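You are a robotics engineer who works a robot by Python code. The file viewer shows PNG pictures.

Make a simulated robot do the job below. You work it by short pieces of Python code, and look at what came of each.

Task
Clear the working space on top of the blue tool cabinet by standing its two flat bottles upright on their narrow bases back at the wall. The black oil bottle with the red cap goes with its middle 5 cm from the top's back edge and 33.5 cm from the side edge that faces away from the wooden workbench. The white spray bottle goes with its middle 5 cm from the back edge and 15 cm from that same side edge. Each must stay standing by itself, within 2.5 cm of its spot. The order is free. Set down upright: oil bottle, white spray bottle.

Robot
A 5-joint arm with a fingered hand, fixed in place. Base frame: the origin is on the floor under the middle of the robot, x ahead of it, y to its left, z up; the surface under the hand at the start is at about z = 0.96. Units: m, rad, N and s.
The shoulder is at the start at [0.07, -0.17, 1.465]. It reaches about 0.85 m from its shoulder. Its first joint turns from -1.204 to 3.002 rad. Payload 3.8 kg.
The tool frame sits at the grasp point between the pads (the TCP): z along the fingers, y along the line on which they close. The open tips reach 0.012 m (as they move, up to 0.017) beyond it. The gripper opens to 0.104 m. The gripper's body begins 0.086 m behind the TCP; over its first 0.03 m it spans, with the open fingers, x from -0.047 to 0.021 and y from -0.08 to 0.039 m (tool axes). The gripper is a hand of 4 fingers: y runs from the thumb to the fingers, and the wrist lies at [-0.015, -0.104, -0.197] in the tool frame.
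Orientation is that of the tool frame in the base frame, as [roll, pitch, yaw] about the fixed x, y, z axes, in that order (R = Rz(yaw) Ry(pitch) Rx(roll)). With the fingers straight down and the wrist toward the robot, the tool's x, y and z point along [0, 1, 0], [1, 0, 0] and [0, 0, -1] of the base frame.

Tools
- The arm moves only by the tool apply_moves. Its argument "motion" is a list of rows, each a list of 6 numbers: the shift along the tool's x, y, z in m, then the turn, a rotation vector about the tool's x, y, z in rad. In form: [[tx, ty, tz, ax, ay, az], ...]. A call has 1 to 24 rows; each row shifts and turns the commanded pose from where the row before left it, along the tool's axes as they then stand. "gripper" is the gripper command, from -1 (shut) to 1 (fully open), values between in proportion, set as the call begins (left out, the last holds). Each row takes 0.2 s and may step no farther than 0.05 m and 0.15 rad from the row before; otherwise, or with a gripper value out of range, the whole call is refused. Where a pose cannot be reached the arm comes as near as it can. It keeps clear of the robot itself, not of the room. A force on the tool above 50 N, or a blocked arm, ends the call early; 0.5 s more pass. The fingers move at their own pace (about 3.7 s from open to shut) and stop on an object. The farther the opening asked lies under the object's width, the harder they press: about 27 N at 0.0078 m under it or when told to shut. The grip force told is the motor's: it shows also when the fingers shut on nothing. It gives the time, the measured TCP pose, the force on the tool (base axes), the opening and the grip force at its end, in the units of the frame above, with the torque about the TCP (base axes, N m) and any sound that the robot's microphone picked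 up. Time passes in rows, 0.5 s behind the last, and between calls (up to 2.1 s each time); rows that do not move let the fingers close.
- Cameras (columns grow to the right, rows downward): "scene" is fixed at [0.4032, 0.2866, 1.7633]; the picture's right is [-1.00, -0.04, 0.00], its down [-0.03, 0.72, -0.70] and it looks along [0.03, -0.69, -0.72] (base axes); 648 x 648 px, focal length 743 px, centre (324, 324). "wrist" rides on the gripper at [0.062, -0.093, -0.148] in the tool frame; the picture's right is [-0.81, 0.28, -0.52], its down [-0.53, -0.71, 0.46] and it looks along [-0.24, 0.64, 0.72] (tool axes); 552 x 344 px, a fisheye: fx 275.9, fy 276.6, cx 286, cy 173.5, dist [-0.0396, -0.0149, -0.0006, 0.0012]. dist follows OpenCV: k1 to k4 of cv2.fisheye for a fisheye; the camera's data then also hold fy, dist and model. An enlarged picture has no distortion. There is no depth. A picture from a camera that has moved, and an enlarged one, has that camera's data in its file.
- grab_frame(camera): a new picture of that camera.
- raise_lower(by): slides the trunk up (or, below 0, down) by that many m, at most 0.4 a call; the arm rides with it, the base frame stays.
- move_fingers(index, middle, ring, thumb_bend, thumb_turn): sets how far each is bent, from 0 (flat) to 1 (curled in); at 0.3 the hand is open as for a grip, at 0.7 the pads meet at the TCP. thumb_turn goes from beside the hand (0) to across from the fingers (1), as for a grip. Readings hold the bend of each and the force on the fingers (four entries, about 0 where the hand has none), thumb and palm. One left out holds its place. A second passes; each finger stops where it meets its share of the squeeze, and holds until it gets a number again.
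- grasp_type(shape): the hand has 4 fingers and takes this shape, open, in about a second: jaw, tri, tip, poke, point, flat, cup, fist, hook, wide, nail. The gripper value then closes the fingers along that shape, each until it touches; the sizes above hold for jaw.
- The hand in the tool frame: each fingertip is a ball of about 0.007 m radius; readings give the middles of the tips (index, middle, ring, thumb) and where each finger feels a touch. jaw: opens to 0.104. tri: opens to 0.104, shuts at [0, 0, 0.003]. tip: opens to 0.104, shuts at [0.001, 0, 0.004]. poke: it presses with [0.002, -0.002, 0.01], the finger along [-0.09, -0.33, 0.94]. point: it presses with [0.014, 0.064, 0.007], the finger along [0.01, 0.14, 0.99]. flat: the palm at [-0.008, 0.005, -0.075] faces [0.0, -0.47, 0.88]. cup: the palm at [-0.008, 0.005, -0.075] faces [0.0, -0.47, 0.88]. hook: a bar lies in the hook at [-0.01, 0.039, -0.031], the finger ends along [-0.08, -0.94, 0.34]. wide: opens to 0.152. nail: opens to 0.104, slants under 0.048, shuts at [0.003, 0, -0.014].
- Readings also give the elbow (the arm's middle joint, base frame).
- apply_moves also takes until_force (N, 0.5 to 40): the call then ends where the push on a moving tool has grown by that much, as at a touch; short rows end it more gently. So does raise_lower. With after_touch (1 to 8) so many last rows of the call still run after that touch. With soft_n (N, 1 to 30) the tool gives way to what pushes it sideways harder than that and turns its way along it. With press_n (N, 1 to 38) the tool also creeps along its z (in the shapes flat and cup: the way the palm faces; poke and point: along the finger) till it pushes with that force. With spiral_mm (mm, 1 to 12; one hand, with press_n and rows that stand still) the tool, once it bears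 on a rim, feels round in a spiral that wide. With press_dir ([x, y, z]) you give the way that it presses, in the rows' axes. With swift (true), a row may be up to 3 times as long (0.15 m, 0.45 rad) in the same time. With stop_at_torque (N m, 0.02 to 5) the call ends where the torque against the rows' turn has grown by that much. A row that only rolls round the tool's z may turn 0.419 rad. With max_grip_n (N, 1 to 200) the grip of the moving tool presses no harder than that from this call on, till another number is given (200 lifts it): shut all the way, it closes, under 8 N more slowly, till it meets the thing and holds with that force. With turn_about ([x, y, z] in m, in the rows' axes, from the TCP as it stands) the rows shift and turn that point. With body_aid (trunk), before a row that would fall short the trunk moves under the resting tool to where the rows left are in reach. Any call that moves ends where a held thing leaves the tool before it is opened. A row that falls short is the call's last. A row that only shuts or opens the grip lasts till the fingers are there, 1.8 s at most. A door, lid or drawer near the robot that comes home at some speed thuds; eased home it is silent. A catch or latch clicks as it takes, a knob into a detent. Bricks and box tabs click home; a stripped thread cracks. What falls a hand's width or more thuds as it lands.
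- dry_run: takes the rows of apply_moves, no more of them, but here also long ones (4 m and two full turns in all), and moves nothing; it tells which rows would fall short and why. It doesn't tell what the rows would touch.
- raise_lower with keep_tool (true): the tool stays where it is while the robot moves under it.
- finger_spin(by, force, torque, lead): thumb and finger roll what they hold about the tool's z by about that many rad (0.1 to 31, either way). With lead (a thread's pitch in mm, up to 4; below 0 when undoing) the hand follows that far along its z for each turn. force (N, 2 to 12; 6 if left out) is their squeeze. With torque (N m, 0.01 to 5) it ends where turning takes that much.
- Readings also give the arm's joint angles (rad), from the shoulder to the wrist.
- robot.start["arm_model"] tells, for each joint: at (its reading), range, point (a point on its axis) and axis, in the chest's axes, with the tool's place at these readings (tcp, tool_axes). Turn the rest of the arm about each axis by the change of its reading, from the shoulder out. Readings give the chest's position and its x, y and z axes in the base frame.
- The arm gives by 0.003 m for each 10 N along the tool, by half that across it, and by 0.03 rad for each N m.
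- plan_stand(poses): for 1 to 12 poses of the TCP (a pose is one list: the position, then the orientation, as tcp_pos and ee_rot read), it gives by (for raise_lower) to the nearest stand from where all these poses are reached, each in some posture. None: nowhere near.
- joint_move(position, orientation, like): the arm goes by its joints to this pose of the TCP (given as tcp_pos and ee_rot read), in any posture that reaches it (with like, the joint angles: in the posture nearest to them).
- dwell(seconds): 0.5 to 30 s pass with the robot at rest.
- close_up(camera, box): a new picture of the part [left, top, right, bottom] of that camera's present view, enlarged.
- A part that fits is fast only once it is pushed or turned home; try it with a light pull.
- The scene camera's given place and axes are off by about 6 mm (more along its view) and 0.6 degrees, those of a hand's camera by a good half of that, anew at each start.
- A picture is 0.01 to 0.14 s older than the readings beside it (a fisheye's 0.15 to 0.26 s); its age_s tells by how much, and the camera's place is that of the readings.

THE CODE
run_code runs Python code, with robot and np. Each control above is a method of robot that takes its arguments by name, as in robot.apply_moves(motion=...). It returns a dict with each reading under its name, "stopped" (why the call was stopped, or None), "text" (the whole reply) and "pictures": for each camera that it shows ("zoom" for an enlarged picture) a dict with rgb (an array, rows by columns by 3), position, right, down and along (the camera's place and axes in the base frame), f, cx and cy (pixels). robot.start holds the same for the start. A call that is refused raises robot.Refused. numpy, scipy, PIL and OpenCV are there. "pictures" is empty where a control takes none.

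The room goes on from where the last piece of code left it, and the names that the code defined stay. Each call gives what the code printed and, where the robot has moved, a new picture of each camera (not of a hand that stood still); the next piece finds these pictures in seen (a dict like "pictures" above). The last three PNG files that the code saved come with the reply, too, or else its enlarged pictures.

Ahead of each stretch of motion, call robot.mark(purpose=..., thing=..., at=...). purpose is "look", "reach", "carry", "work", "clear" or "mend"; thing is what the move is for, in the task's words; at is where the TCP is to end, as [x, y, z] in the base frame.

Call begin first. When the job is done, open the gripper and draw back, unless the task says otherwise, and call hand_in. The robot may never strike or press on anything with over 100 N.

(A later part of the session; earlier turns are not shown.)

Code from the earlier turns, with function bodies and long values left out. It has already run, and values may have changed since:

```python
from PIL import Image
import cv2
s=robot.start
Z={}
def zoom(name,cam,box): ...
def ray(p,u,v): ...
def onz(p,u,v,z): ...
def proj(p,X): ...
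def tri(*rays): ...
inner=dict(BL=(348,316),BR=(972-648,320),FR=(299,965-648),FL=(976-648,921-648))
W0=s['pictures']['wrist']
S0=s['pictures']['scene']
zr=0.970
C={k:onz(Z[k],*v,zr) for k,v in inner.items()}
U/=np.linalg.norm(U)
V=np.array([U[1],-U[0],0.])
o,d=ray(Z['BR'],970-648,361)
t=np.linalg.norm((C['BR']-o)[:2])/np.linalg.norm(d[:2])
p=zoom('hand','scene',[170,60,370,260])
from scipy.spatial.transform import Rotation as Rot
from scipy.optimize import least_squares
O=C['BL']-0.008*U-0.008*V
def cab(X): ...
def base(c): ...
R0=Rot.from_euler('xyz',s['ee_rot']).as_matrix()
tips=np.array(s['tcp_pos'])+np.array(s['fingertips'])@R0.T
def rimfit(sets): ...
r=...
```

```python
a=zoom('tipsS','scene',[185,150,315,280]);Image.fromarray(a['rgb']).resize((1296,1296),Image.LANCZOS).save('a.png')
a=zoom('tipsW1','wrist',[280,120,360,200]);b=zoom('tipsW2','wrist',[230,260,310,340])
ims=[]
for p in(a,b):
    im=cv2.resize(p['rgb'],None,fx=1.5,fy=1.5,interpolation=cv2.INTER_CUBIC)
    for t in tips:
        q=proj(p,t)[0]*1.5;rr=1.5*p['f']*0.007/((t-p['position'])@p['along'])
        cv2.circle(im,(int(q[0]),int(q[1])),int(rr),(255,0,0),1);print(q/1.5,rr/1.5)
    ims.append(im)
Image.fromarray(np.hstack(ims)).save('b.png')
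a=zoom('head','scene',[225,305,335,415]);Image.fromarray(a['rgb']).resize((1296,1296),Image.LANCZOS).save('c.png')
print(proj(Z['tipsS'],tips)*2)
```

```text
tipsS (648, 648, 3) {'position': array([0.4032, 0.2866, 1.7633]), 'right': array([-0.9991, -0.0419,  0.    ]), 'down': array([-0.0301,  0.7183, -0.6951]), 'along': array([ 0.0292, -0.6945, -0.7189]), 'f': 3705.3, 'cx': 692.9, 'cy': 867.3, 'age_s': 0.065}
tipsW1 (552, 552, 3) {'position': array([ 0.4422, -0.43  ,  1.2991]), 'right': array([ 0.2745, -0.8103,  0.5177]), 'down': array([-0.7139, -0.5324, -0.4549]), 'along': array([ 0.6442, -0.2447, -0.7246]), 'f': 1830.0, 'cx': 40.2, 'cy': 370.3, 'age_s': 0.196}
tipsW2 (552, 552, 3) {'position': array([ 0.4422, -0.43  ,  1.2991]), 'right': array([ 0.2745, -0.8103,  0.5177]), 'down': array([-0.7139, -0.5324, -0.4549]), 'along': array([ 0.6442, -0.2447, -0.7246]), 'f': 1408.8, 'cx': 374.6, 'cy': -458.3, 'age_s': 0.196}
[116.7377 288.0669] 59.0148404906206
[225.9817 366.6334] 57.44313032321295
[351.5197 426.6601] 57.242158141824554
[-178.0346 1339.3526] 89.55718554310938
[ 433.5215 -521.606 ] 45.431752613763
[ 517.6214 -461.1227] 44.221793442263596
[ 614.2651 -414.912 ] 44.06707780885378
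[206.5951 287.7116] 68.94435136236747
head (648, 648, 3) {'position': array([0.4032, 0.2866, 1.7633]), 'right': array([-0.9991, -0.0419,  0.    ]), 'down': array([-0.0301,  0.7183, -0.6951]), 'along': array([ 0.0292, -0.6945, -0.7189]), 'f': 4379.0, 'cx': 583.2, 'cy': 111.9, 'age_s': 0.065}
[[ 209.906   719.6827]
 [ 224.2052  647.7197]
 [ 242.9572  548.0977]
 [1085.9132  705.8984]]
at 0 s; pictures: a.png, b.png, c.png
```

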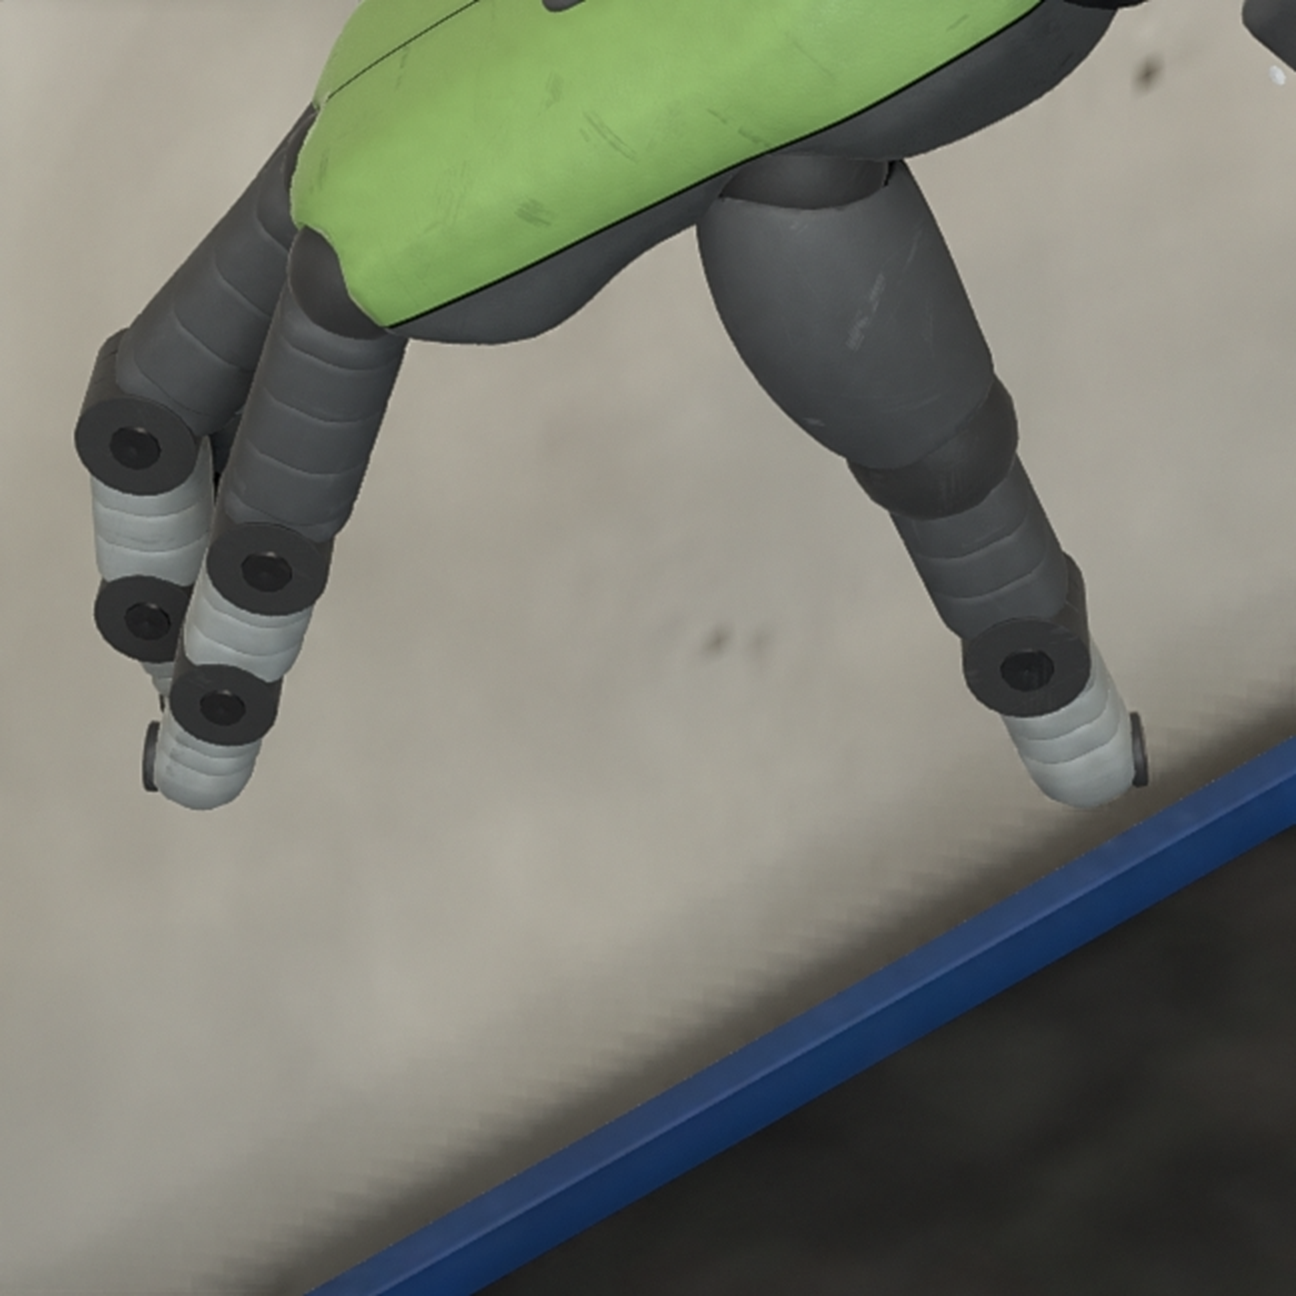

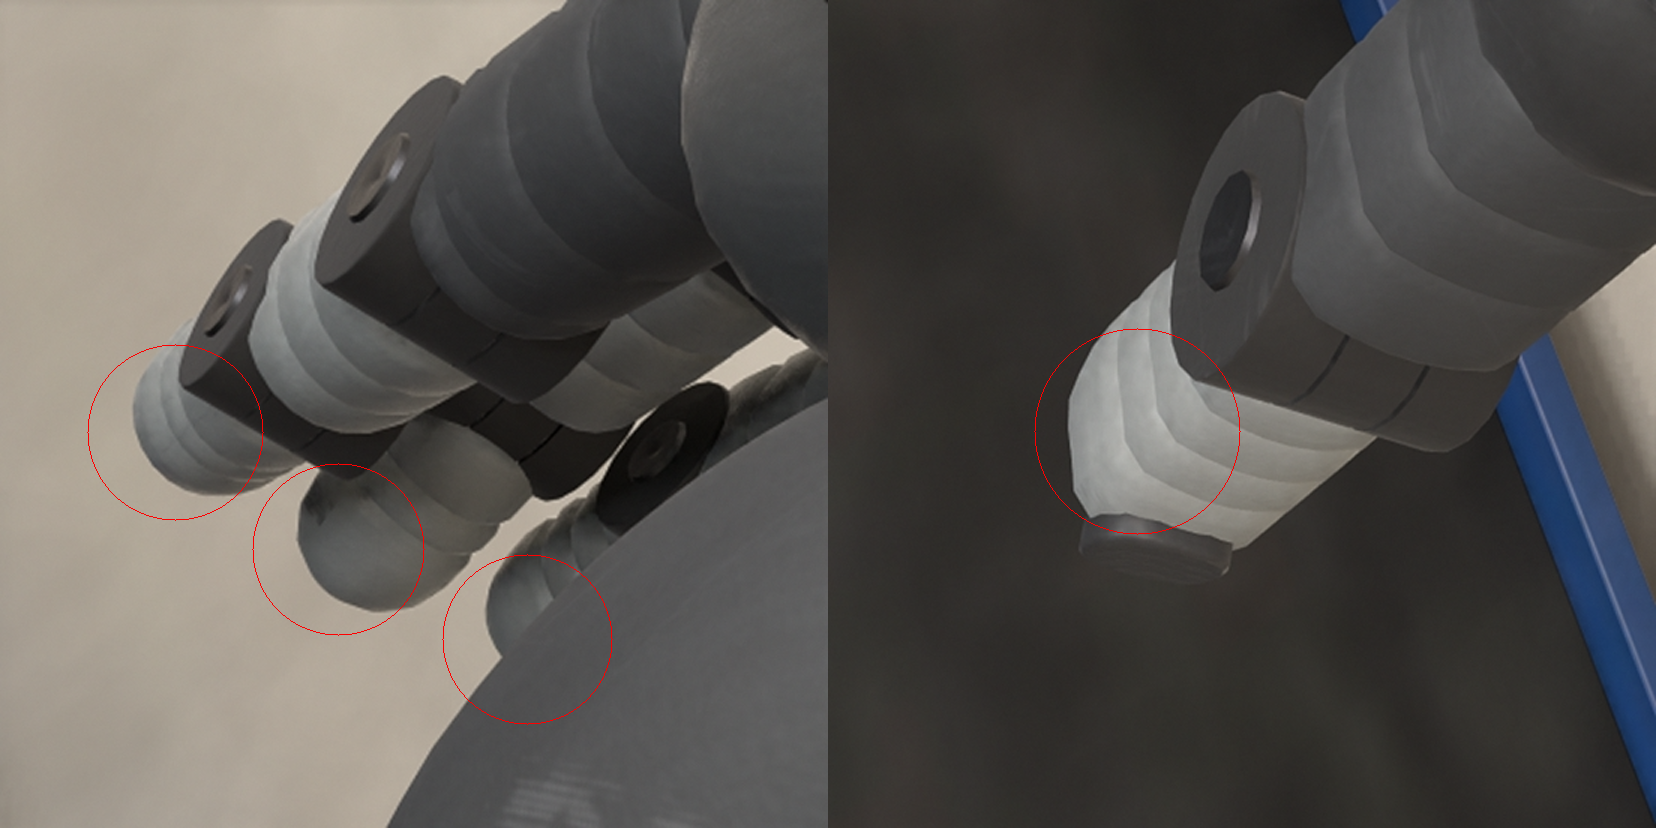

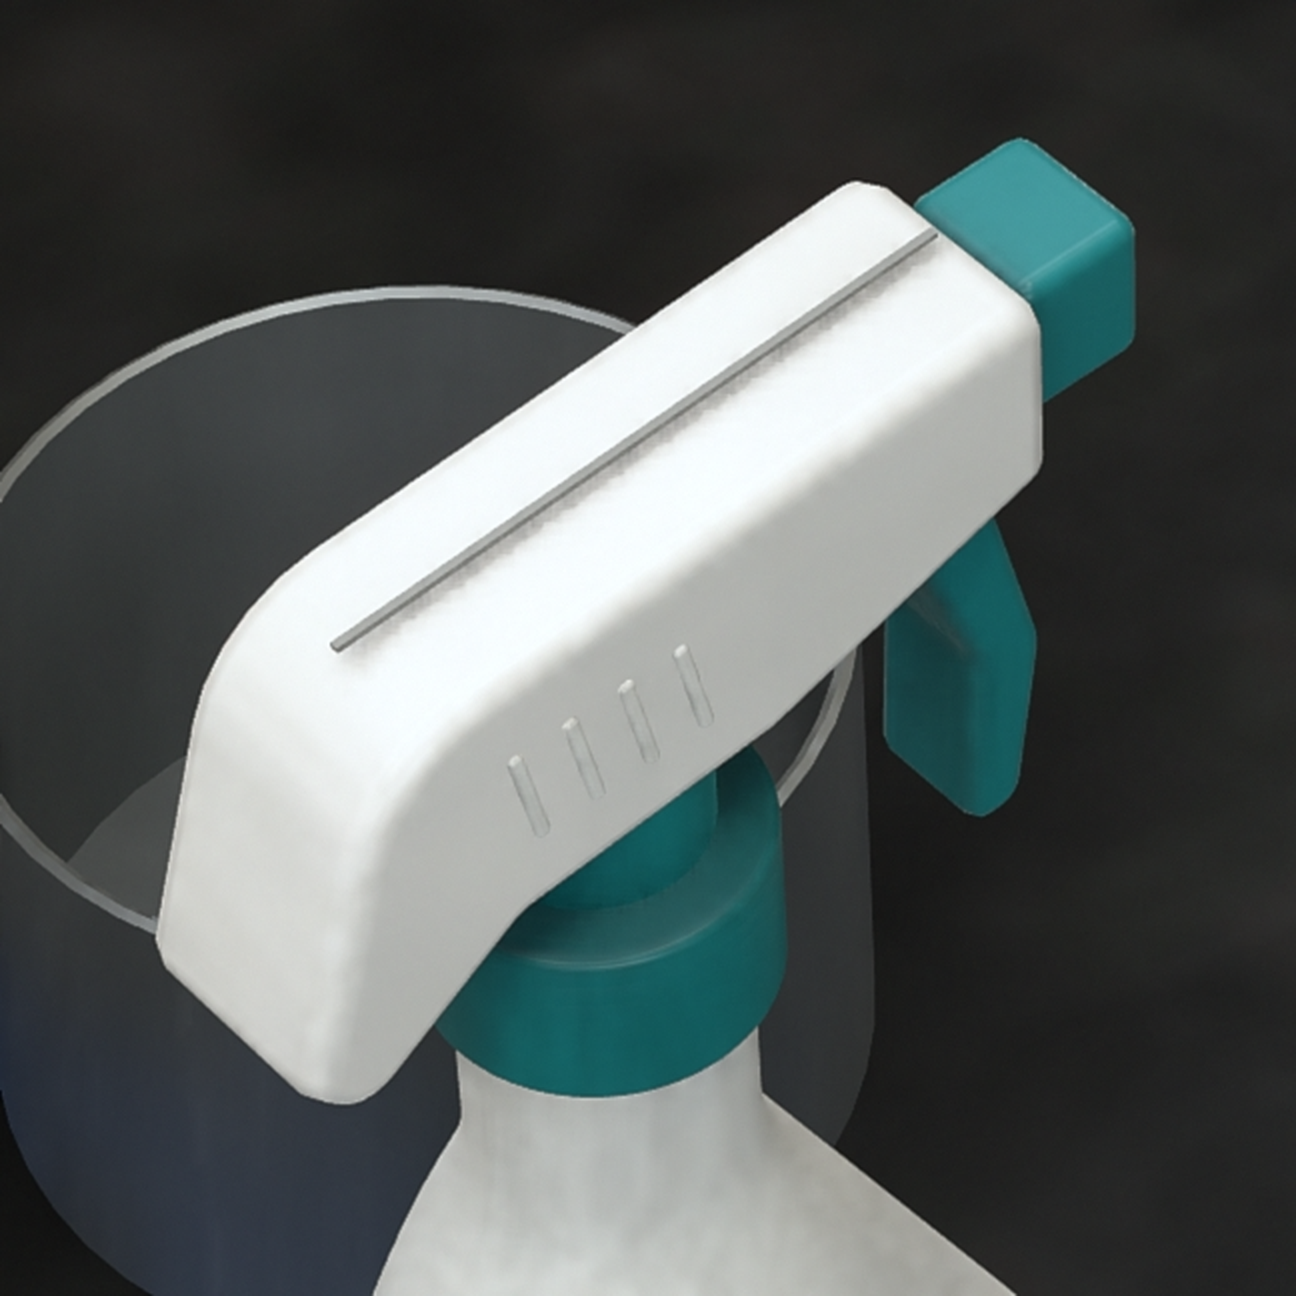

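```python
def corr(p,x,Rt=None):
    # x: dpos, drot in the camera's own axes
    A=np.stack([p['right'],p['down'],p['along']],1)
    uu,_,vv=np.linalg.svd(A);A=uu@vv
    B=A@Rot.from_rotvec(x[3:6]).as_matrix()
    q=dict(p);q['position']=p['position']+A@x[:3];q['right'],q['down'],q['along']=B.T
    return q
def ang(p,X,uv):
    o,d=ray(p,*uv);e=X-o;e=e/np.linalg.norm(e);return e-d
cupS=np.array([(264,295),(330,175),(500,113),(600,130),(300,388),(370,440),(724,310)])/2
cupW=np.array([(197,620),(335,481),(477,630),(345,778),(235,525),(440,530),(440,738),(235,725)])/3
holesW=np.array([(583,878),(609,958),(543,932),(572,1024),(489,1005)])/2
holesS=np.array([(721,471),(770,441),(764,500),(812,468),(810,531)])/2
extra=[]
def unpack(x):
    o=np.array([x[12],x[13],x[14]]);u=np.array([np.cos(x[15]),np.sin(x[15]),0]);v=np.array([u[1],-u[0],0])
    return o,u,v,dict(BL=o,BR=o+u*x[16],FL=o+v*x[17],FR=o+u*x[16]+v*x[17])
def skew(r1,r2):
    n=np.cross(r1[1],r2[1]);return (r1[0]-r2[0])@n/np.linalg.norm(n)
def res(x):
    cs=lambda p:corr(p,x[:6]);cw=lambda p:corr(p,x[6:12])
    r=[x[:3]/[.004,.004,.007],x[3:6]/.007,x[6:9]/[.0025,.0025,.004],x[9:12]/.004,[(x[14]-.971)/.004]]
    o,u,v,K=unpack(x)
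    for k in K:r.append(ang(cs(Z[k]),K[k],inner[k])/.0004)
    r.append(ang(cs(Z['tipsS']),tips[0],(102,380))/.001);r.append(ang(cs(Z['tipsS']),tips[3],(542,376))/.001)
    for i,uv in enumerate([(218,410),(381,528),(567,612)]):r.append(ang(cw(Z['tipsW1']),tips[i],np.array(uv)/1.5)/.004)
    r.append(ang(cw(Z['tipsW2']),tips[3],np.array((342,417))/1.5)/.005)
    r.append(ang(cw(Z['woil']),K['BL'],(507.5,399.5))/.002)
    r.append(ang(cw(Z['wspray']),K['BR'],(347.5,502.5))/.004)
    r.append([skew(ray(cs(Z['oil']),243,78),ray(cw(Z['woil']),396.5,181))/.001])
    for a,b in zip(holesS,holesW):
        r1,r2=ray(cs(S0),*a),ray(cw(Z['wspray']),*b);r.append([skew(r1,r2)/.0015,(tri(r1,r2)[0][2]-x[22])/.002])
    for p,pts in((cs(Z['spray']),cupS),(cw(W0),cupW)):
        r.append([(np.linalg.norm(onz(p,a,b,x[20])[:2]-x[18:20])-x[21])/.001 for a,b in pts])
    for e in extra:r.append(e(x,cs,cw))
    return np.concatenate(r)
x0=np.r_[np.zeros(12),C['BL'],np.arctan2(U[1],U[0]),.656,.438,.5177,-.3617,1.0247,.0527,.97]
ba=least_squares(res,x0,x_scale=.01);X=ba.x
print(X,ba.cost,np.abs(ba.fun).max());print(np.sqrt(np.diag(np.linalg.inv(ba.jac.T@ba.jac))))
cs=lambda p:corr(p,X[:6]);cw=lambda p:corr(p,X[6:12])
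o,U,V,K=unpack(X);O=o-.0075*(U+V);O[2]=0;ZT=X[14]-.011
cap,e=tri(ray(cs(Z['oil']),243,78),ray(cw(Z['woil']),396.5,181));print('cap',cap,cab(cap),e,'ZT',ZT)
print('cap dia',np.linalg.norm(onz(cs(Z['oil']),367/2,175/2,cap[2])-onz(cs(Z['oil']),606/2,137/2,cap[2])))
print('wall',cab(onz(cw(Z['woil']),270,131.5,0)),cab(onz(cw(Z['woil']),295,240,0)),cab(onz(cs(S0),165,632,0)),cab(onz(cs(S0),146,647,0)))
print('oil base',[cab(onz(cs(Z['oil']),u/2,v/2,ZT)) for u,v in[(445,960),(560,1090),(700,1222),(770,1243),(830,1222),(930,1145)]])
print('oil base w',[cab(onz(cw(Z['woil']),u/2,v/2,ZT)) for u,v in[(700,995),(840,982),(865,968)]])
print('spray base',[cab(onz(cs(Z['spray']),u/2,v/2,ZT)) for u,v in[(420,1180),(470,1235),(530,1248),(600,1235),(700,1180),(800,1095),(850,1030)]])
print('spray base w',[cab(onz(cw(Z['wspray']),u/2,v/2,ZT)) for u,v in[(168,522),(177,555),(172,587),(150,612)]])
for z in (1.18,1.2,1.22):print(z,cab(onz(cs(Z['head']),335/2,647/2,z)),cab(onz(cs(Z['head']),935/2,233/2,z)))
```

```text
[ 0.0011 -0.0033  0.0004  0.0024 -0.0003 -0.0019 -0.0023  0.0019  0.0017  0.0007 -0.0021  0.0021  0.7855 -0.3896  0.972  -2.3579  0.6585  0.4395
  0.5154 -0.3631  1.031   0.0518  0.9774] 6.56965811069888 1.2862672355090088
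[0.0026 0.0018 0.0051 0.0016 0.0025 0.0029 0.0007 0.0007 0.0013 0.0027 0.003  0.0028 0.0018 0.0013 0.002  0.0034 0.004  0.0026 0.0008 0.001  0.0015
 0.0004 0.0031]
cap [ 0.6295 -0.3282  1.186 ] [0.0747 0.1611 1.186 ] [np.float64(0.0005314707364141957), np.float64(0.0005314707364142804)] ZT 0.9610354005719622
cap dia 0.03749522083032232
wall [-2.1807 -0.0104  0.    ] [-1.5239 -0.0057  0.    ] [ 0.0007 -0.0143  0.    ] [-0.0515 -0.015   0.    ]
oil base [array([0.05  , 0.1153, 0.961 ]), array([0.049 , 0.1561, 0.961 ]), array([0.0511, 0.1987, 0.961 ]), array([0.0579, 0.2112, 0.961 ]), array([0.0687, 0.2147, 0.961 ]), array([0.0925, 0.213 , 0.961 ])]
oil base w [array([0.1006, 0.1682, 0.961 ]), array([0.1005, 0.1165, 0.961 ]), array([0.0948, 0.1048, 0.961 ])]
spray base [array([0.049 , 0.3479, 0.961 ]), array([0.0487, 0.3647, 0.961 ]), array([0.0559, 0.3752, 0.961 ]), array([0.0683, 0.3826, 0.961 ]), array([0.0916, 0.3868, 0.961 ]), array([0.1201, 0.3858, 0.961 ]), array([0.1383, 0.3812, 0.961 ])]
spray base w [array([0.0586, 0.3394, 0.961 ]), array([0.0931, 0.3338, 0.961 ]), array([0.1232, 0.3357, 0.961 ]), array([0.1426, 0.3455, 0.961 ])]
1.18 [0.0974 0.3246 1.18  ] [0.1708 0.3221 1.18  ]
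1.2 [0.0874 0.3393 1.2   ] [0.1583 0.3369 1.2   ]
1.22 [0.0773 0.354  1.22  ] [0.1457 0.3517 1.22  ]
at 0 s; pictures: none, as the robot has not moved
```

```python
def onv(p,u,v,vv,slope=-.034,u0=.1):
    o,d=ray(p,u,v);oc=cab(o);dc=cab(o+d)-oc
    t=(vv+slope*(oc[0]-u0)-oc[1])/(dc[1]-slope*dc[0]);return oc+t*dc
H=cs(Z['head'])
print('seam',onv(H,335/2,647/2,.360),onv(H,935/2,233/2,.360))
print('top edges',cab(onz(H,640/2,326/2,1.227)),cab(onz(H,760/2,520/2,1.226)))
for n,uv in dict(frontlow=(1042,465),low1=(770,730),low2=(520,912),tail=(365,1100),rib0=(515,760),rib0b=(542,835),rib3=(682,648),rib3b=(707,725)).items():print(n,onv(H,uv[0]/2,uv[1]/2,.3735))
print('trigger',onv(H,985/2,815/2,.367),'nozzle',onv(H,1135/2,340/2,.369))
def outline(c,a,b,z,yaw=0,n=2):
    t=np.linspace(0,2*np.pi,90);x=a*np.sign(np.cos(t))*np.abs(np.cos(t))**(2/n);y=b*np.sign(np.sin(t))*np.abs(np.sin(t))**(2/n)
    return base(np.stack([c[0]+x*np.cos(yaw)-y*np.sin(yaw),c[1]+x*np.sin(yaw)+y*np.cos(yaw),0*t+z],1))
def draw(p,curves,fn,k=2):
    im=cv2.resize(p['rgb'],None,fx=k,fy=k,interpolation=cv2.INTER_CUBIC)
    im=(255*(im/255.)**.7).astype(np.uint8)
    for c in curves:cv2.polylines(im,[np.round(proj(p,c)*k).astype(np.int32)],False,(255,60,255),1,cv2.LINE_AA)
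    Image.fromarray(im).save(fn)
def oilm(c,yaw,dz=0):return [outline(c,.057,.027,ZT+.002+dz,yaw,5),outline(c,.059,.029,1.115+dz,yaw,5),outline(c,.019,.019,1.186+dz),outline(c,.0198,.0198,1.163+dz)]
def spm(c,yaw,dz=0):return [outline(c,.054,.027,ZT+.002+dz,yaw,2.6),outline(c,.056,.029,1.07+dz,yaw,2.6),outline(c,.017,.017,1.19+dz),outline(c,.017,.017,1.17+dz)]
draw(cs(Z['oil']),oilm((.0747,.161),np.pi/2),'a.png');draw(cw(Z['woil']),oilm((.0747,.161),np.pi/2),'b.png')
draw(cs(Z['spray']),spm((.099,.360),-.034),'c.png')
```

```text
seam [0.0726 0.3609 1.2294] [0.1398 0.3586 1.2294]
top edges [0.1156 0.3482 1.227 ] [0.1092 0.3712 1.226 ]
frontlow [0.1397 0.3722 1.2112]
low1 [0.1076 0.3732 1.2023]
low2 [0.0794 0.3742 1.202 ]
tail [0.0616 0.3748 1.1926]
rib0 [0.0801 0.3742 1.2208]
rib0b [0.0823 0.3741 1.2095]
rib3 [0.0985 0.3736 1.2201]
rib3b [0.1007 0.3735 1.2085]
trigger [0.1379 0.3657 1.1606] nozzle [0.1551 0.3671 1.2119]
at 0 s; pictures: a.png, b.png, c.png
```

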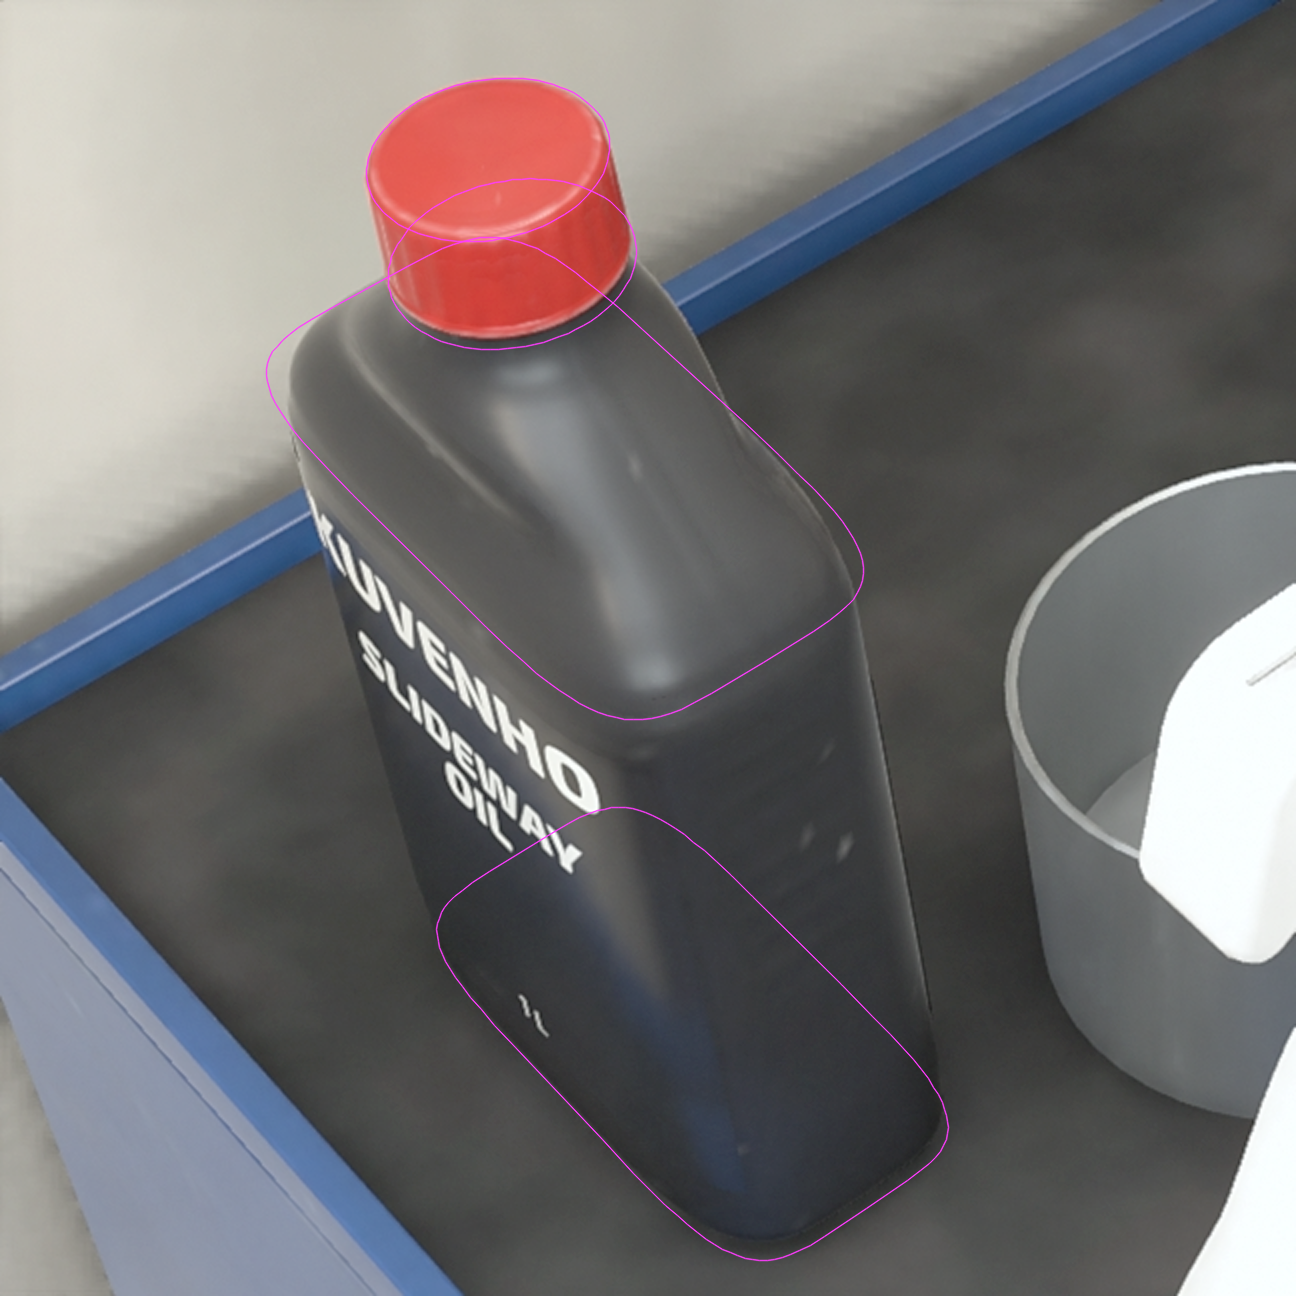

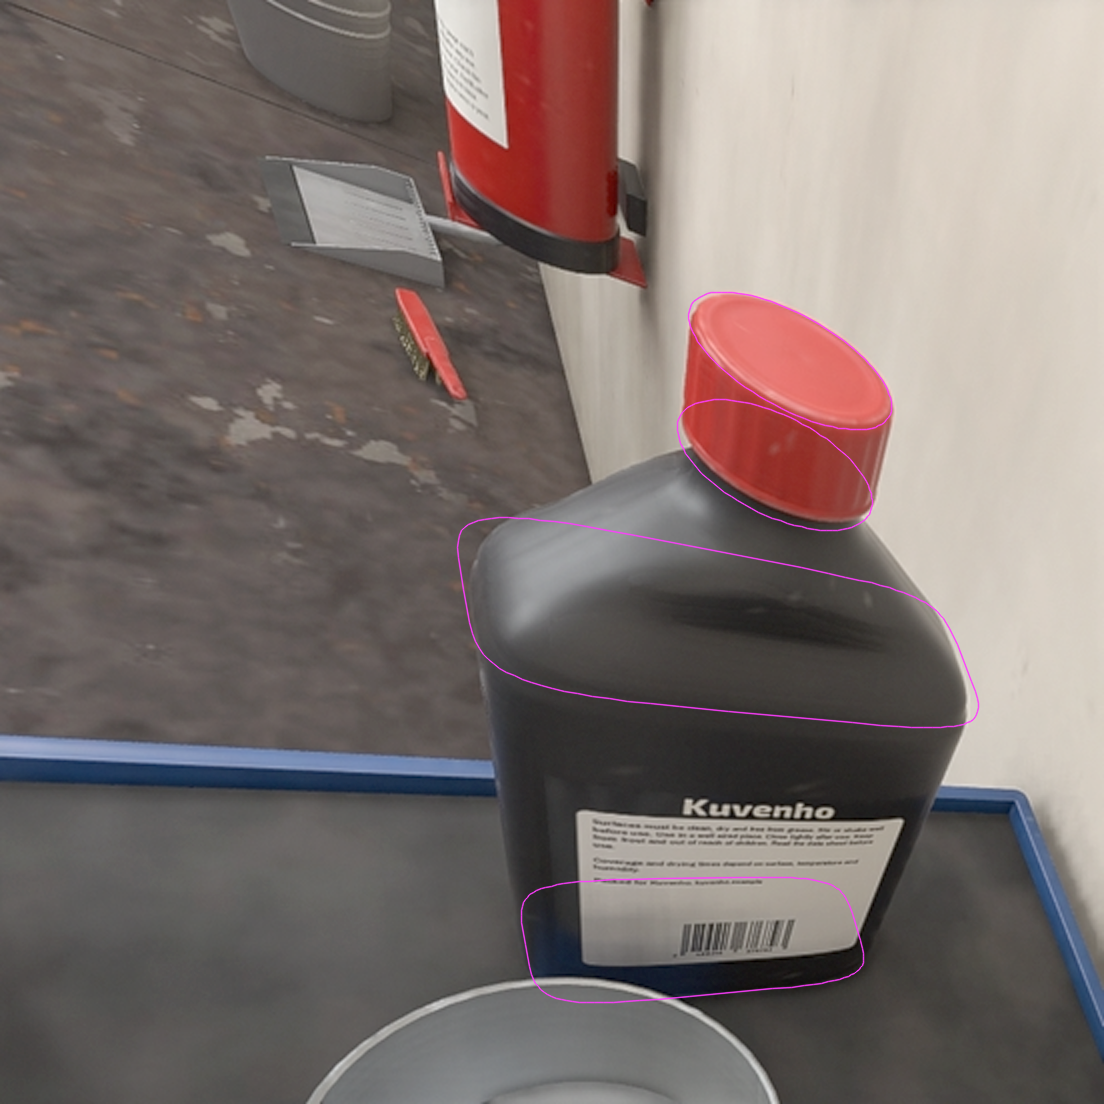

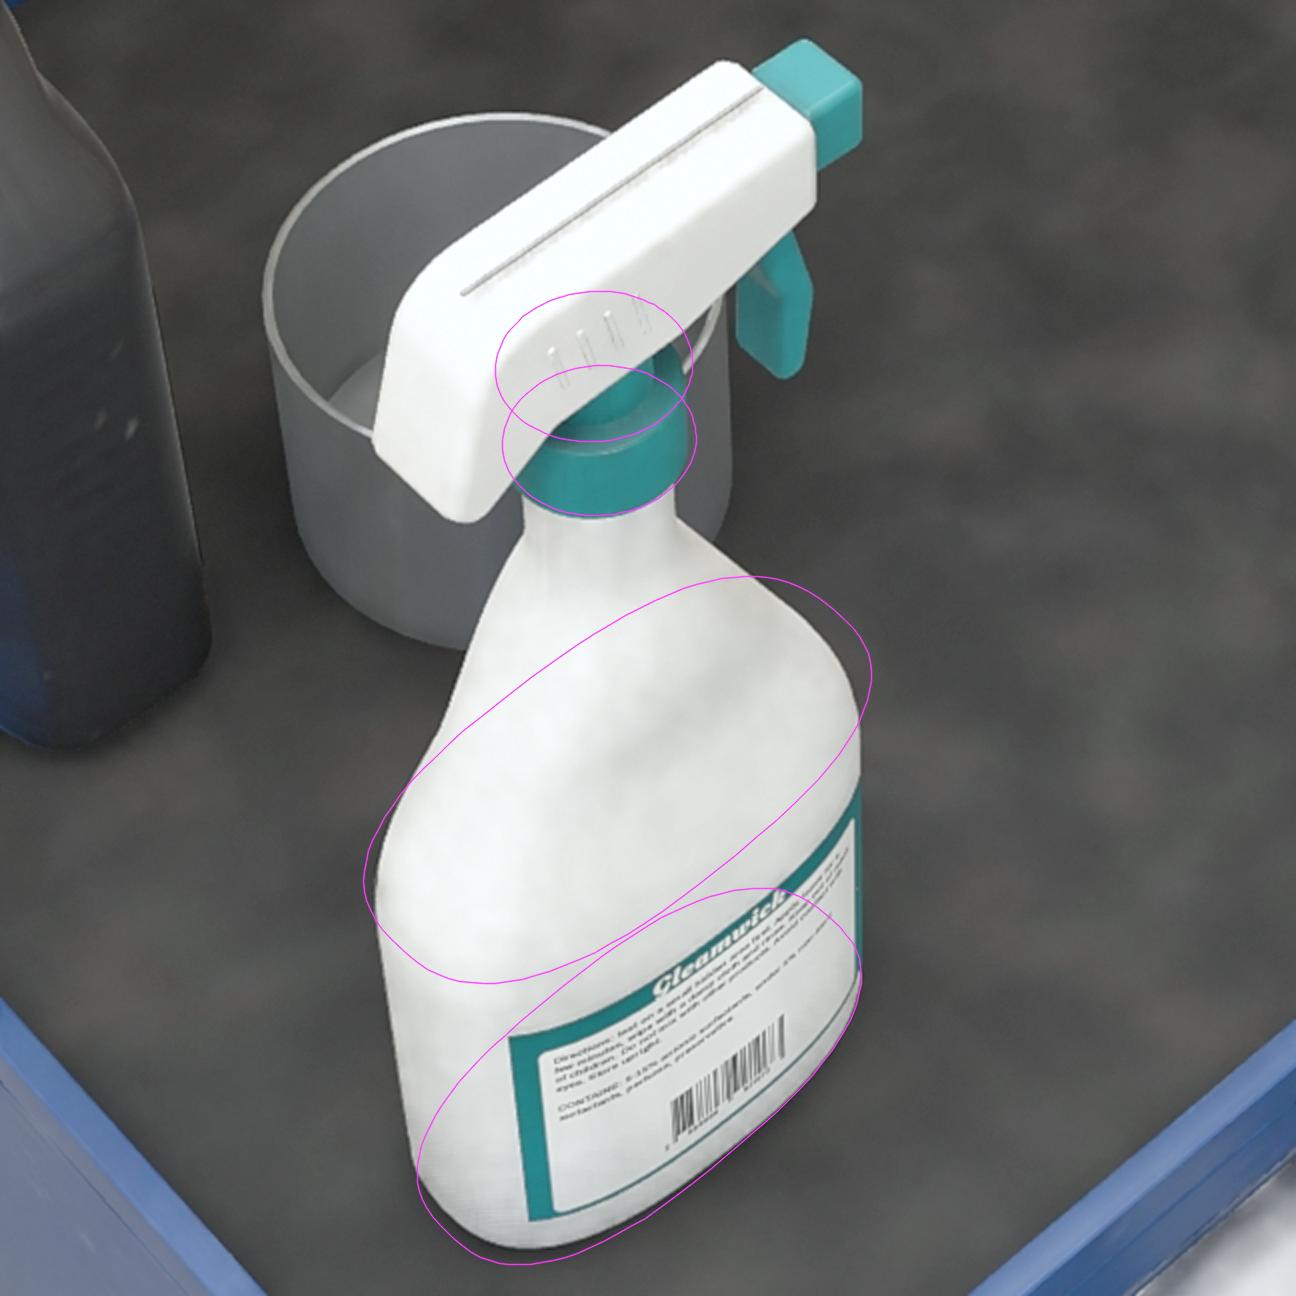

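```python
AM=s['arm_model'];JI=[0,1,3,5,6]
q0=np.array(AM['at'])[JI];PT=np.array(AM['point'])[JI];AX=np.array(AM['axis'])[JI];AX/=np.linalg.norm(AX,axis=1)[:,None]
LIM=np.array(AM['range'])[JI];T0=np.array(AM['tcp']);RT0=np.array(AM['tool_axes']).T
CH=np.array(s['chest position'])
def rod(a,t):
    Kx=np.array([[0,-a[2],a[1]],[a[2],0,-a[0]],[-a[1],a[0],0]]);return np.eye(3)+np.sin(t)*Kx+(1-np.cos(t))*Kx@Kx
def fk(q):  # 5 joints + trunk offset
    R=np.eye(3);t=CH+[0,0,q[5]];P=[];A=[]
    for i in range(5):
        P.append(R@PT[i]+t);A.append(R@AX[i]);Ri=rod(AX[i],q[i]-q0[i]);t=t+R@(PT[i]-Ri@PT[i]);R=R@Ri
    return R@T0+t,R@RT0,np.array(P),np.array(A)
LO=np.r_[LIM[:,0],-.917];HI=np.r_[LIM[:,1],.023]
def ik(p,R,qi):
    def f(q):
        a,b,_,_=fk(q);return np.r_[a-p,.2*Rot.from_matrix(b@R.T).as_rotvec()]
    r=least_squares(f,np.clip(qi,LO+1e-4,HI-1e-4),bounds=(LO,HI),max_nfev=60);return r.x,np.linalg.norm(r.fun)
qs=np.r_[q0,0]
print('wrist in tool',RT0.T@(PT[3]-T0),'roll axis',RT0.T@AX[4])
def Rg(az,tx=0,ty=0):
    a=np.radians(az);y=np.array([np.cos(a),np.sin(a),0]);z=np.array([0,0,-1.]);x=np.cross(y,z)
    return np.stack([x,y,z],1)@Rot.from_euler('XY',[tx,ty],degrees=True).as_matrix()
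print(Rg(0,-10,0),Rg(0,0,10))
P=dict(oilpick=base([.0747,.161,1.176]),oilplace=base([.335,.05,1.176]),sppick=base([.099,.36,1.215]),spplace=base([.15,.05,1.215]))
import time;t0=time.time()
for n,p in P.items():
    print(n,p)
    for az in range(-75,136,15):
        q,e=min((ik(p,Rg(az),qi) for qi in(qs,np.array([-.5,1.8,1.2,0,1.5,-.1]))),key=lambda a:a[1])
        print('  ',az,round(e,4),q)
print(time.time()-t0)
```

```text
wrist in tool [-0.015  -0.1045 -0.1972] roll axis [-0.      0.6018  0.7987]
[[ 0.      0.9848  0.1736]
 [ 1.      0.      0.    ]
 [ 0.      0.1736 -0.9848]] [[ 0.      1.      0.    ]
 [ 0.9848  0.      0.1736]
 [ 0.1736  0.     -0.9848]]
oilpick [ 0.6295 -0.3283  1.176 ]
   -75 0.1789 [-0.9223  2.368   1.8655 -0.5853  3.002  -0.0044]
   -60 0.1364 [-0.9998  2.4916  1.7492 -0.4533  3.002   0.012 ]
   -45 0.0928 [-1.0453  2.5656  1.6661 -0.3487  3.002   0.0217]
   -30 0.0581 [-1.0056  2.5656  1.6479 -0.2554  3.002   0.006 ]
   -15 0.0368 [-0.9075  2.5656  1.6442 -0.1357  2.7879 -0.033 ]
   0 0.0205 [-0.7903  2.5656  1.6028  0.0687  2.5809 -0.087 ]
   15 0.016 [-0.6513  2.5656  1.5145  0.3544  2.3896 -0.1634]
   30 0.0306 [-0.5717  2.5656  1.4489  0.5569  2.1976 -0.2102]
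   45 0.0514 [-0.5563  2.5656  1.418   0.6809  1.9823 -0.2189]
   60 0.0709 [-0.5737  2.5656  1.3927  0.7899  1.742  -0.2114]
   75 0.0866 [-0.614   2.5656  1.3618  0.901   1.4777 -0.1956]
   90 0.0977 [-0.671   2.5656  1.3207  1.0163  1.1959 -0.176 ]
   105 0.1047 [-0.738   2.5656  1.2697  1.1299  0.9091 -0.1558]
   120 0.1095 [-0.808   2.5656  1.2125  1.232   0.6293 -0.1367]
   135 0.1145 [-0.8769  2.5656  1.1547  1.3128  0.3621 -0.1187]
oilplace [ 0.5235 -0.5907  1.176 ]
   -75 0.0171 [ 0.6047  0.7371  1.2281 -1.5931  0.9666  0.023 ]
   -60 0.0747 [-1.1519  2.1325  1.1872 -0.0184  3.0013  0.023 ]
   -45 0.0488 [-1.1277  2.1372  1.1714  0.0505  2.7915  0.023 ]
   -30 0.0247 [-1.0738  2.117   1.1822  0.1189  2.5518  0.023 ]
   -15 0.0029 [-1.0217  2.0928  1.1812  0.2197  2.3097  0.023 ]
   0 0.0 [-0.925   2.0634  1.0982  0.4729  2.0636 -0.0175]
   15 0.0 [-0.8516  2.0885  0.9315  0.8198  1.885  -0.0845]
   30 0.0083 [-0.7854  2.1797  0.6662  1.2426  1.774  -0.1967]
   45 0.027 [-0.796   2.185   0.6706  1.3228  1.5525 -0.1902]
   60 0.043 [-0.8416  2.2054  0.6477  1.4198  1.3238 -0.1805]
   75 0.0555 [-0.9233  2.2399  0.5937  1.5308  1.0831 -0.1676]
   90 0.0635 [-1.0396  2.2834  0.5073  1.6483  0.8289 -0.1504]
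   105 0.0675 [-1.1519  2.3211  0.4122  1.7556  0.575  -0.1353]
   120 0.0751 [-1.1519  2.331   0.3734  1.8446  0.3635 -0.1493]
   135 0.0895 [-1.1519  2.3412  0.3337  1.9163  0.1592 -0.1634]
sppick [ 0.4718 -0.2045  1.215 ]
   -75 0.1731 [-0.8558  2.1358  2.5133 -1.1276  3.002   0.023 ]
   -60 0.1396 [-0.8737  2.3255  2.4813 -1.0737  3.002   0.023 ]
   -45 0.1048 [-0.8815  2.497   2.4299 -0.9824  3.002   0.023 ]
   -30 0.0721 [-0.8601  2.5656  2.3911 -0.8704  2.9968  0.023 ]
   -15 0.0484 [-0.8087  2.5656  2.3633 -0.7448  2.7943  0.023 ]
   0 0.0289 [-0.7172  2.5656  2.3414 -0.5821  2.5923  0.0039]
   15 0.0132 [-0.6003  2.5656  2.3006 -0.3564  2.3987 -0.0283]
   30 0.0033 [-0.4612  2.5656  2.2211 -0.0461  2.2227 -0.0753]
   45 0.0066 [-0.2767  2.5656  2.0856  0.3649  2.0829 -0.155 ]
   60 0.0226 [-0.2958  2.5007  2.0446  0.4977  1.8257 -0.1468]
   75 0.0376 [-0.3392  2.4711  2.0075  0.6165  1.5695 -0.1322]
   90 0.0506 [-0.3958  2.4914  1.9611  0.7409  1.3204 -0.119 ]
   105 0.0598 [-0.4725  2.5635  1.8954  0.8761  1.0706 -0.1072]
   120 0.0659 [-0.5539  2.5656  1.8468  0.9725  0.7957 -0.0871]
   135 0.0746 [-0.6256  2.5656  1.8022  1.05    0.5358 -0.0701]
spplace [ 0.6545 -0.4601  1.215 ]
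   -75 0.1546 [-1.0058  2.3176  1.4836 -0.3155  3.002   0.023 ]
   -60 0.1113 [-1.0675  2.4033  1.3395 -0.1273  3.002   0.023 ]
   -45 0.0684 [-1.127   2.4749  1.1934  0.0578  3.002   0.023 ]
   -30 0.0327 [-1.1519  2.5175  1.1159  0.168   2.9542  0.023 ]
   -15 0.0039 [-1.1361  2.5293  1.114   0.2123  2.7537  0.023 ]
   0 0.0 [-0.9248  2.4944  1.0479  0.5233  2.4946 -0.0875]
   15 0.0145 [-0.7971  2.5361  0.8169  0.922   2.331  -0.2153]
   30 0.0391 [-0.7699  2.5295  0.863   0.9562  2.1081 -0.211 ]
   45 0.061 [-0.7725  2.5294  0.8792  1.0197  1.8746 -0.2003]
   60 0.0791 [-0.8068  2.5398  0.8598  1.1144  1.6277 -0.1854]
   75 0.0922 [-0.8759  2.5628  0.798   1.2405  1.3667 -0.1674]
   90 0.0998 [-0.9452  2.5656  0.757   1.3434  1.0809 -0.1418]
   105 0.1031 [-1.0223  2.5656  0.7019  1.4437  0.7929 -0.1168]
   120 0.1041 [-1.1053  2.5656  0.632   1.5341  0.5129 -0.0935]
   135 0.1055 [-1.1519  2.5656  0.5795  1.6039  0.2611 -0.0847]
5.84703516960144
at 0 s; pictures: none, as the robot has not moved
```

```python
SH=PT[1];n0=AX[2]
def inpl(v):return v-n0*(v@n0)
E0=inpl(PT[2]-SH);F0=inpl(PT[3]-PT[2]);L1=np.linalg.norm(E0);L2=np.linalg.norm(F0)
def sang(a,b,n):return np.arctan2(np.sum(np.cross(a,b)*n,-1),np.sum(a*b,-1))
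aE=sang(E0,AX[1],n0);eb0=sang(E0,F0,n0);wb0=sang(F0,AX[4],n0)
WT=RT0.T@(PT[3]-T0);AT=RT0.T@AX[4];r0=sang(n0,RT0[:,0],AX[4])
HS=np.linspace(-.75,.023,160);wrap=lambda a:(a+np.pi)%(2*np.pi)-np.pi
def rotn(v,n,t):return v*np.cos(t)[...,None]+np.cross(n,v)*np.sin(t)[...,None]
def iks(p,R,m=0.03):
    Wp=p+R@WT;a=R@AT;out=[]
    def geo(h,sg):
        D=Wp-CH-SH-h[:,None]*np.array([0,0,1.]);d=np.linalg.norm(D,axis=1);Dn=D/d[:,None]
        n=sg*np.cross(Dn,a);n/=np.linalg.norm(n,axis=1)[:,None]
        c=(L1**2+d**2-L2**2)/(2*L1*d);al=np.arccos(np.where(np.abs(c)<=1,c,np.nan))
        e=rotn(Dn,n,-al*np.sign(eb0));j2=rotn(e,n,aE+0*al);return D,n,e,j2
    for sg in(1,-1):
        g=geo(HS,sg)[3][:,1]
        for i in np.nonzero(g[:-1]*g[1:]<0)[0]:
            h=HS[i]+(HS[i+1]-HS[i])*g[i]/(g[i]-g[i+1]);D,n,e,j2=[v[0] for v in geo(np.array([h]),sg)]
            if abs(j2[1])>.05:continue
            d1=sang(AX[1],j2,AX[0]);d2=sang(rod(AX[0],d1)@n0,n,j2);F=D-L1*e
            q=np.r_[wrap(q0+[d1,d2,sang(e,F,n)-eb0,sang(F,a,n)-wb0,sang(n,R[:,0],a)-r0]),h]
            if np.all(q[:5]>LO[:5]+m)&np.all(q[:5]<HI[:5]-m):out.append(q)
    return out
print(iks(np.array(s['tcp_pos']),R0),L1,L2)
def rngs(l,st=5):
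    o=[]
    for a in l:
        if o and a-o[-1][1]<=st:o[-1][1]=a
        else:o.append([a,a])
    return o
t0=time.time()
for tx in(15,0,-15,-30):
  for ty in range(-90,91,15):
    line=f'{tx:4d}{ty:4d} '
    for n in('oilpick','oilplace'):
        A=[];B=[]
        for az in range(-180,180,5):
            for q in iks(P[n],Rg(az,tx,ty)):(A if q[1]>1.4 else B).append(az)
        line+=f' | {n} up{rngs(A)} dn{rngs(B)}'
    print(line)
print(time.time()-t0)
```

```text
[array([-0.9239,  2.1418,  1.4584,  0.1135,  2.1424,  0.0021])] 0.3407920886284883 0.2849912212853073
  15 -90  | oilpick up[] dn[[40, 45]] | oilplace up[[15, 15], [50, 85]] dn[[5, 35], [65, 80]]
  15 -75  | oilpick up[] dn[[40, 50]] | oilplace up[[15, 30], [55, 90]] dn[[5, 65]]
  15 -60  | oilpick up[] dn[[40, 40], [50, 50]] | oilplace up[[25, 90]] dn[[0, 45]]
  15 -45  | oilpick up[] dn[[50, 50]] | oilplace up[[35, 90]] dn[[-15, 45]]
  15 -30  | oilpick up[] dn[[20, 20]] | oilplace up[[45, 85]] dn[[-30, 35]]
  15 -15  | oilpick up[] dn[[-5, -5]] | oilplace up[[30, 70]] dn[[-65, 20]]
  15   0  | oilpick up[] dn[[0, 0]] | oilplace up[[15, 20]] dn[[-120, -100], [-65, -10]]
  15  15  | oilpick up[] dn[[-30, -30]] | oilplace up[[-25, -15]] dn[[-145, -145], [-65, -40]]
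  15  30  | oilpick up[] dn[] | oilplace up[[-35, -30]] dn[[-75, -55]]
  15  45  | oilpick up[[-55, -35]] dn[[-60, -60]] | oilplace up[[-70, -70], [-40, -40]] dn[[-135, -135], [-85, -60]]
  15  60  | oilpick up[[-65, -40]] dn[[-80, -80], [-65, -60]] | oilplace up[[-95, -80], [-45, -40]] dn[[-125, -70]]
  15  75  | oilpick up[[-70, -50]] dn[[-80, -65]] | oilplace up[[-100, -100], [-55, -40]] dn[[-120, -75], [-65, -65]]
  15  90  | oilpick up[[-70, -55]] dn[[-75, -65]] | oilplace up[[-60, -40]] dn[[-110, -75], [-55, -55]]
   0 -90  | oilpick up[] dn[[40, 50]] | oilplace up[[10, 10], [45, 85]] dn[[10, 30], [65, 80]]
   0 -75  | oilpick up[] dn[[40, 45]] | oilplace up[[10, 15], [50, 85]] dn[[5, 35], [60, 70]]
   0 -60  | oilpick up[] dn[[35, 40]] | oilplace up[[10, 80]] dn[[-5, 35]]
   0 -45  | oilpick up[] dn[[25, 25], [35, 35]] | oilplace up[[10, 75]] dn[[-15, 30]]
   0 -30  | oilpick up[] dn[[25, 30]] | oilplace up[[15, 65]] dn[[-35, 20]]
   0 -15  | oilpick up[] dn[[15, 15]] | oilplace up[[10, 45]] dn[[-60, 10]]
   0   0  | oilpick up[] dn[[-5, -5]] | oilplace up[[-10, 20]] dn[[-85, -10]]
   0  15  | oilpick up[] dn[[-25, -25]] | oilplace up[[-30, 0]] dn[[-105, -105], [-65, -30]]
   0  30  | oilpick up[] dn[[-65, -65], [-40, -40]] | oilplace up[[-55, -20]] dn[[-115, -115], [-80, -50]]
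   0  45  | oilpick up[[-50, -30]] dn[[-70, -70], [-55, -50]] | oilplace up[[-80, -80], [-65, -30]] dn[[-115, -60]]
   0  60  | oilpick up[[-60, -40]] dn[[-75, -60]] | oilplace up[[-95, -95], [-55, -35]] dn[[-115, -60]]
   0  75  | oilpick up[[-65, -50]] dn[[-75, -65]] | oilplace up[[-55, -40]] dn[[-115, -75], [-55, -45]]
   0  90  | oilpick up[[-70, -60]] dn[[-75, -60]] | oilplace up[[-110, -110], [-65, -40]] dn[[-110, -80], [-55, -40]]
 -15 -90  | oilpick up[] dn[[40, 55]] | oilplace up[[5, 15], [45, 85]] dn[[10, 25], [70, 85]]
 -15 -75  | oilpick up[] dn[[40, 45]] | oilplace up[[5, 5], [40, 80]] dn[[5, 25], [65, 75]]
 -15 -60  | oilpick up[] dn[[30, 35]] | oilplace up[[5, 10], [40, 75]] dn[[-5, 25], [50, 60]]
 -15 -45  | oilpick up[] dn[[20, 30]] | oilplace up[[0, 65]] dn[[-20, 20]]
 -15 -30  | oilpick up[] dn[[10, 20]] | oilplace up[[-5, 55]] dn[[-35, 15]]
 -15 -15  | oilpick up[] dn[[5, 10]] | oilplace up[[-15, 35]] dn[[-50, 0]]
 -15   0  | oilpick up[[5, 5]] dn[[-25, -25], [-10, -5]] | oilplace up[[-25, 20]] dn[[-70, -15]]
 -15  15  | oilpick up[[-15, -5]] dn[[-40, -40], [-25, -25]] | oilplace up[[-45, 0]] dn[[-85, -30]]
 -15  30  | oilpick up[[-20, -20]] dn[[-55, -35]] | oilplace up[[-65, -10]] dn[[-95, -45]]
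 -15  45  | oilpick up[[-50, -50]] dn[[-60, -45]] | oilplace up[[-85, -75], [-45, -25]] dn[[-105, -50]]
 -15  60  | oilpick up[[-60, -45]] dn[[-70, -55]] | oilplace up[[-50, -50], [-35, -30]] dn[[-105, -65], [-50, -40]]
 -15  75  | oilpick up[[-65, -55]] dn[[-70, -55]] | oilplace up[[-105, -105], [-60, -50], [-35, -35]] dn[[-105, -80], [-50, -40]]
 -15  90  | oilpick up[] dn[[-75, -55]] | oilplace up[[-115, -110], [-70, -55]] dn[[-105, -90], [-55, -40]]
 -30 -90  | oilpick up[] dn[[45, 60]] | oilplace up[[5, 20], [40, 90]] dn[[15, 20], [70, 90]]
 -30 -75  | oilpick up[] dn[[40, 50]] | oilplace up[[0, 5], [40, 80]] dn[[5, 25], [65, 80]]
 -30 -60  | oilpick up[] dn[[30, 40]] | oilplace up[[0, 0], [35, 70]] dn[[-5, 20], [55, 65]]
 -30 -45  | oilpick up[] dn[[20, 25]] | oilplace up[[-10, -10], [30, 60]] dn[[-15, 15], [40, 50]]
 -30 -30  | oilpick up[[25, 25]] dn[[5, 15]] | oilplace up[[-20, -10], [25, 50]] dn[[-30, 5], [20, 30]]
 -30 -15  | oilpick up[[10, 15]] dn[[-5, 5]] | oilplace up[[-30, -15], [10, 35]] dn[[-45, 5]]
 -30   0  | oilpick up[[-5, 5]] dn[[-20, -10]] | oilplace up[[-40, 20]] dn[[-60, -20]]
 -30  15  | oilpick up[[-20, -10]] dn[[-35, -20]] | oilplace up[[-55, -50], [-20, 5]] dn[[-75, -25]]
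 -30  30  | oilpick up[[-30, -20]] dn[[-45, -35]] | oilplace up[[-25, -10]] dn[[-85, -45], [-30, -25]]
 -30  45  | oilpick up[] dn[[-55, -45]] | oilplace up[[-35, -20]] dn[[-95, -55], [-35, -30]]
 -30  60  | oilpick up[[-60, -55]] dn[[-65, -50]] | oilplace up[[-40, -30]] dn[[-100, -70], [-45, -35]]
 -30  75  | oilpick up[[-65, -65]] dn[[-70, -50]] | oilplace up[[-110, -110], [-65, -65], [-45, -35]] dn[[-105, -85], [-50, -40]]
 -30  90  | oilpick up[] dn[[-75, -50]] | oilplace up[[-120, -105], [-75, -75], [-60, -45]] dn[[-105, -100], [-60, -45]]
2.479999542236328
at 0 s; pictures: none, as the robot has not moved
```

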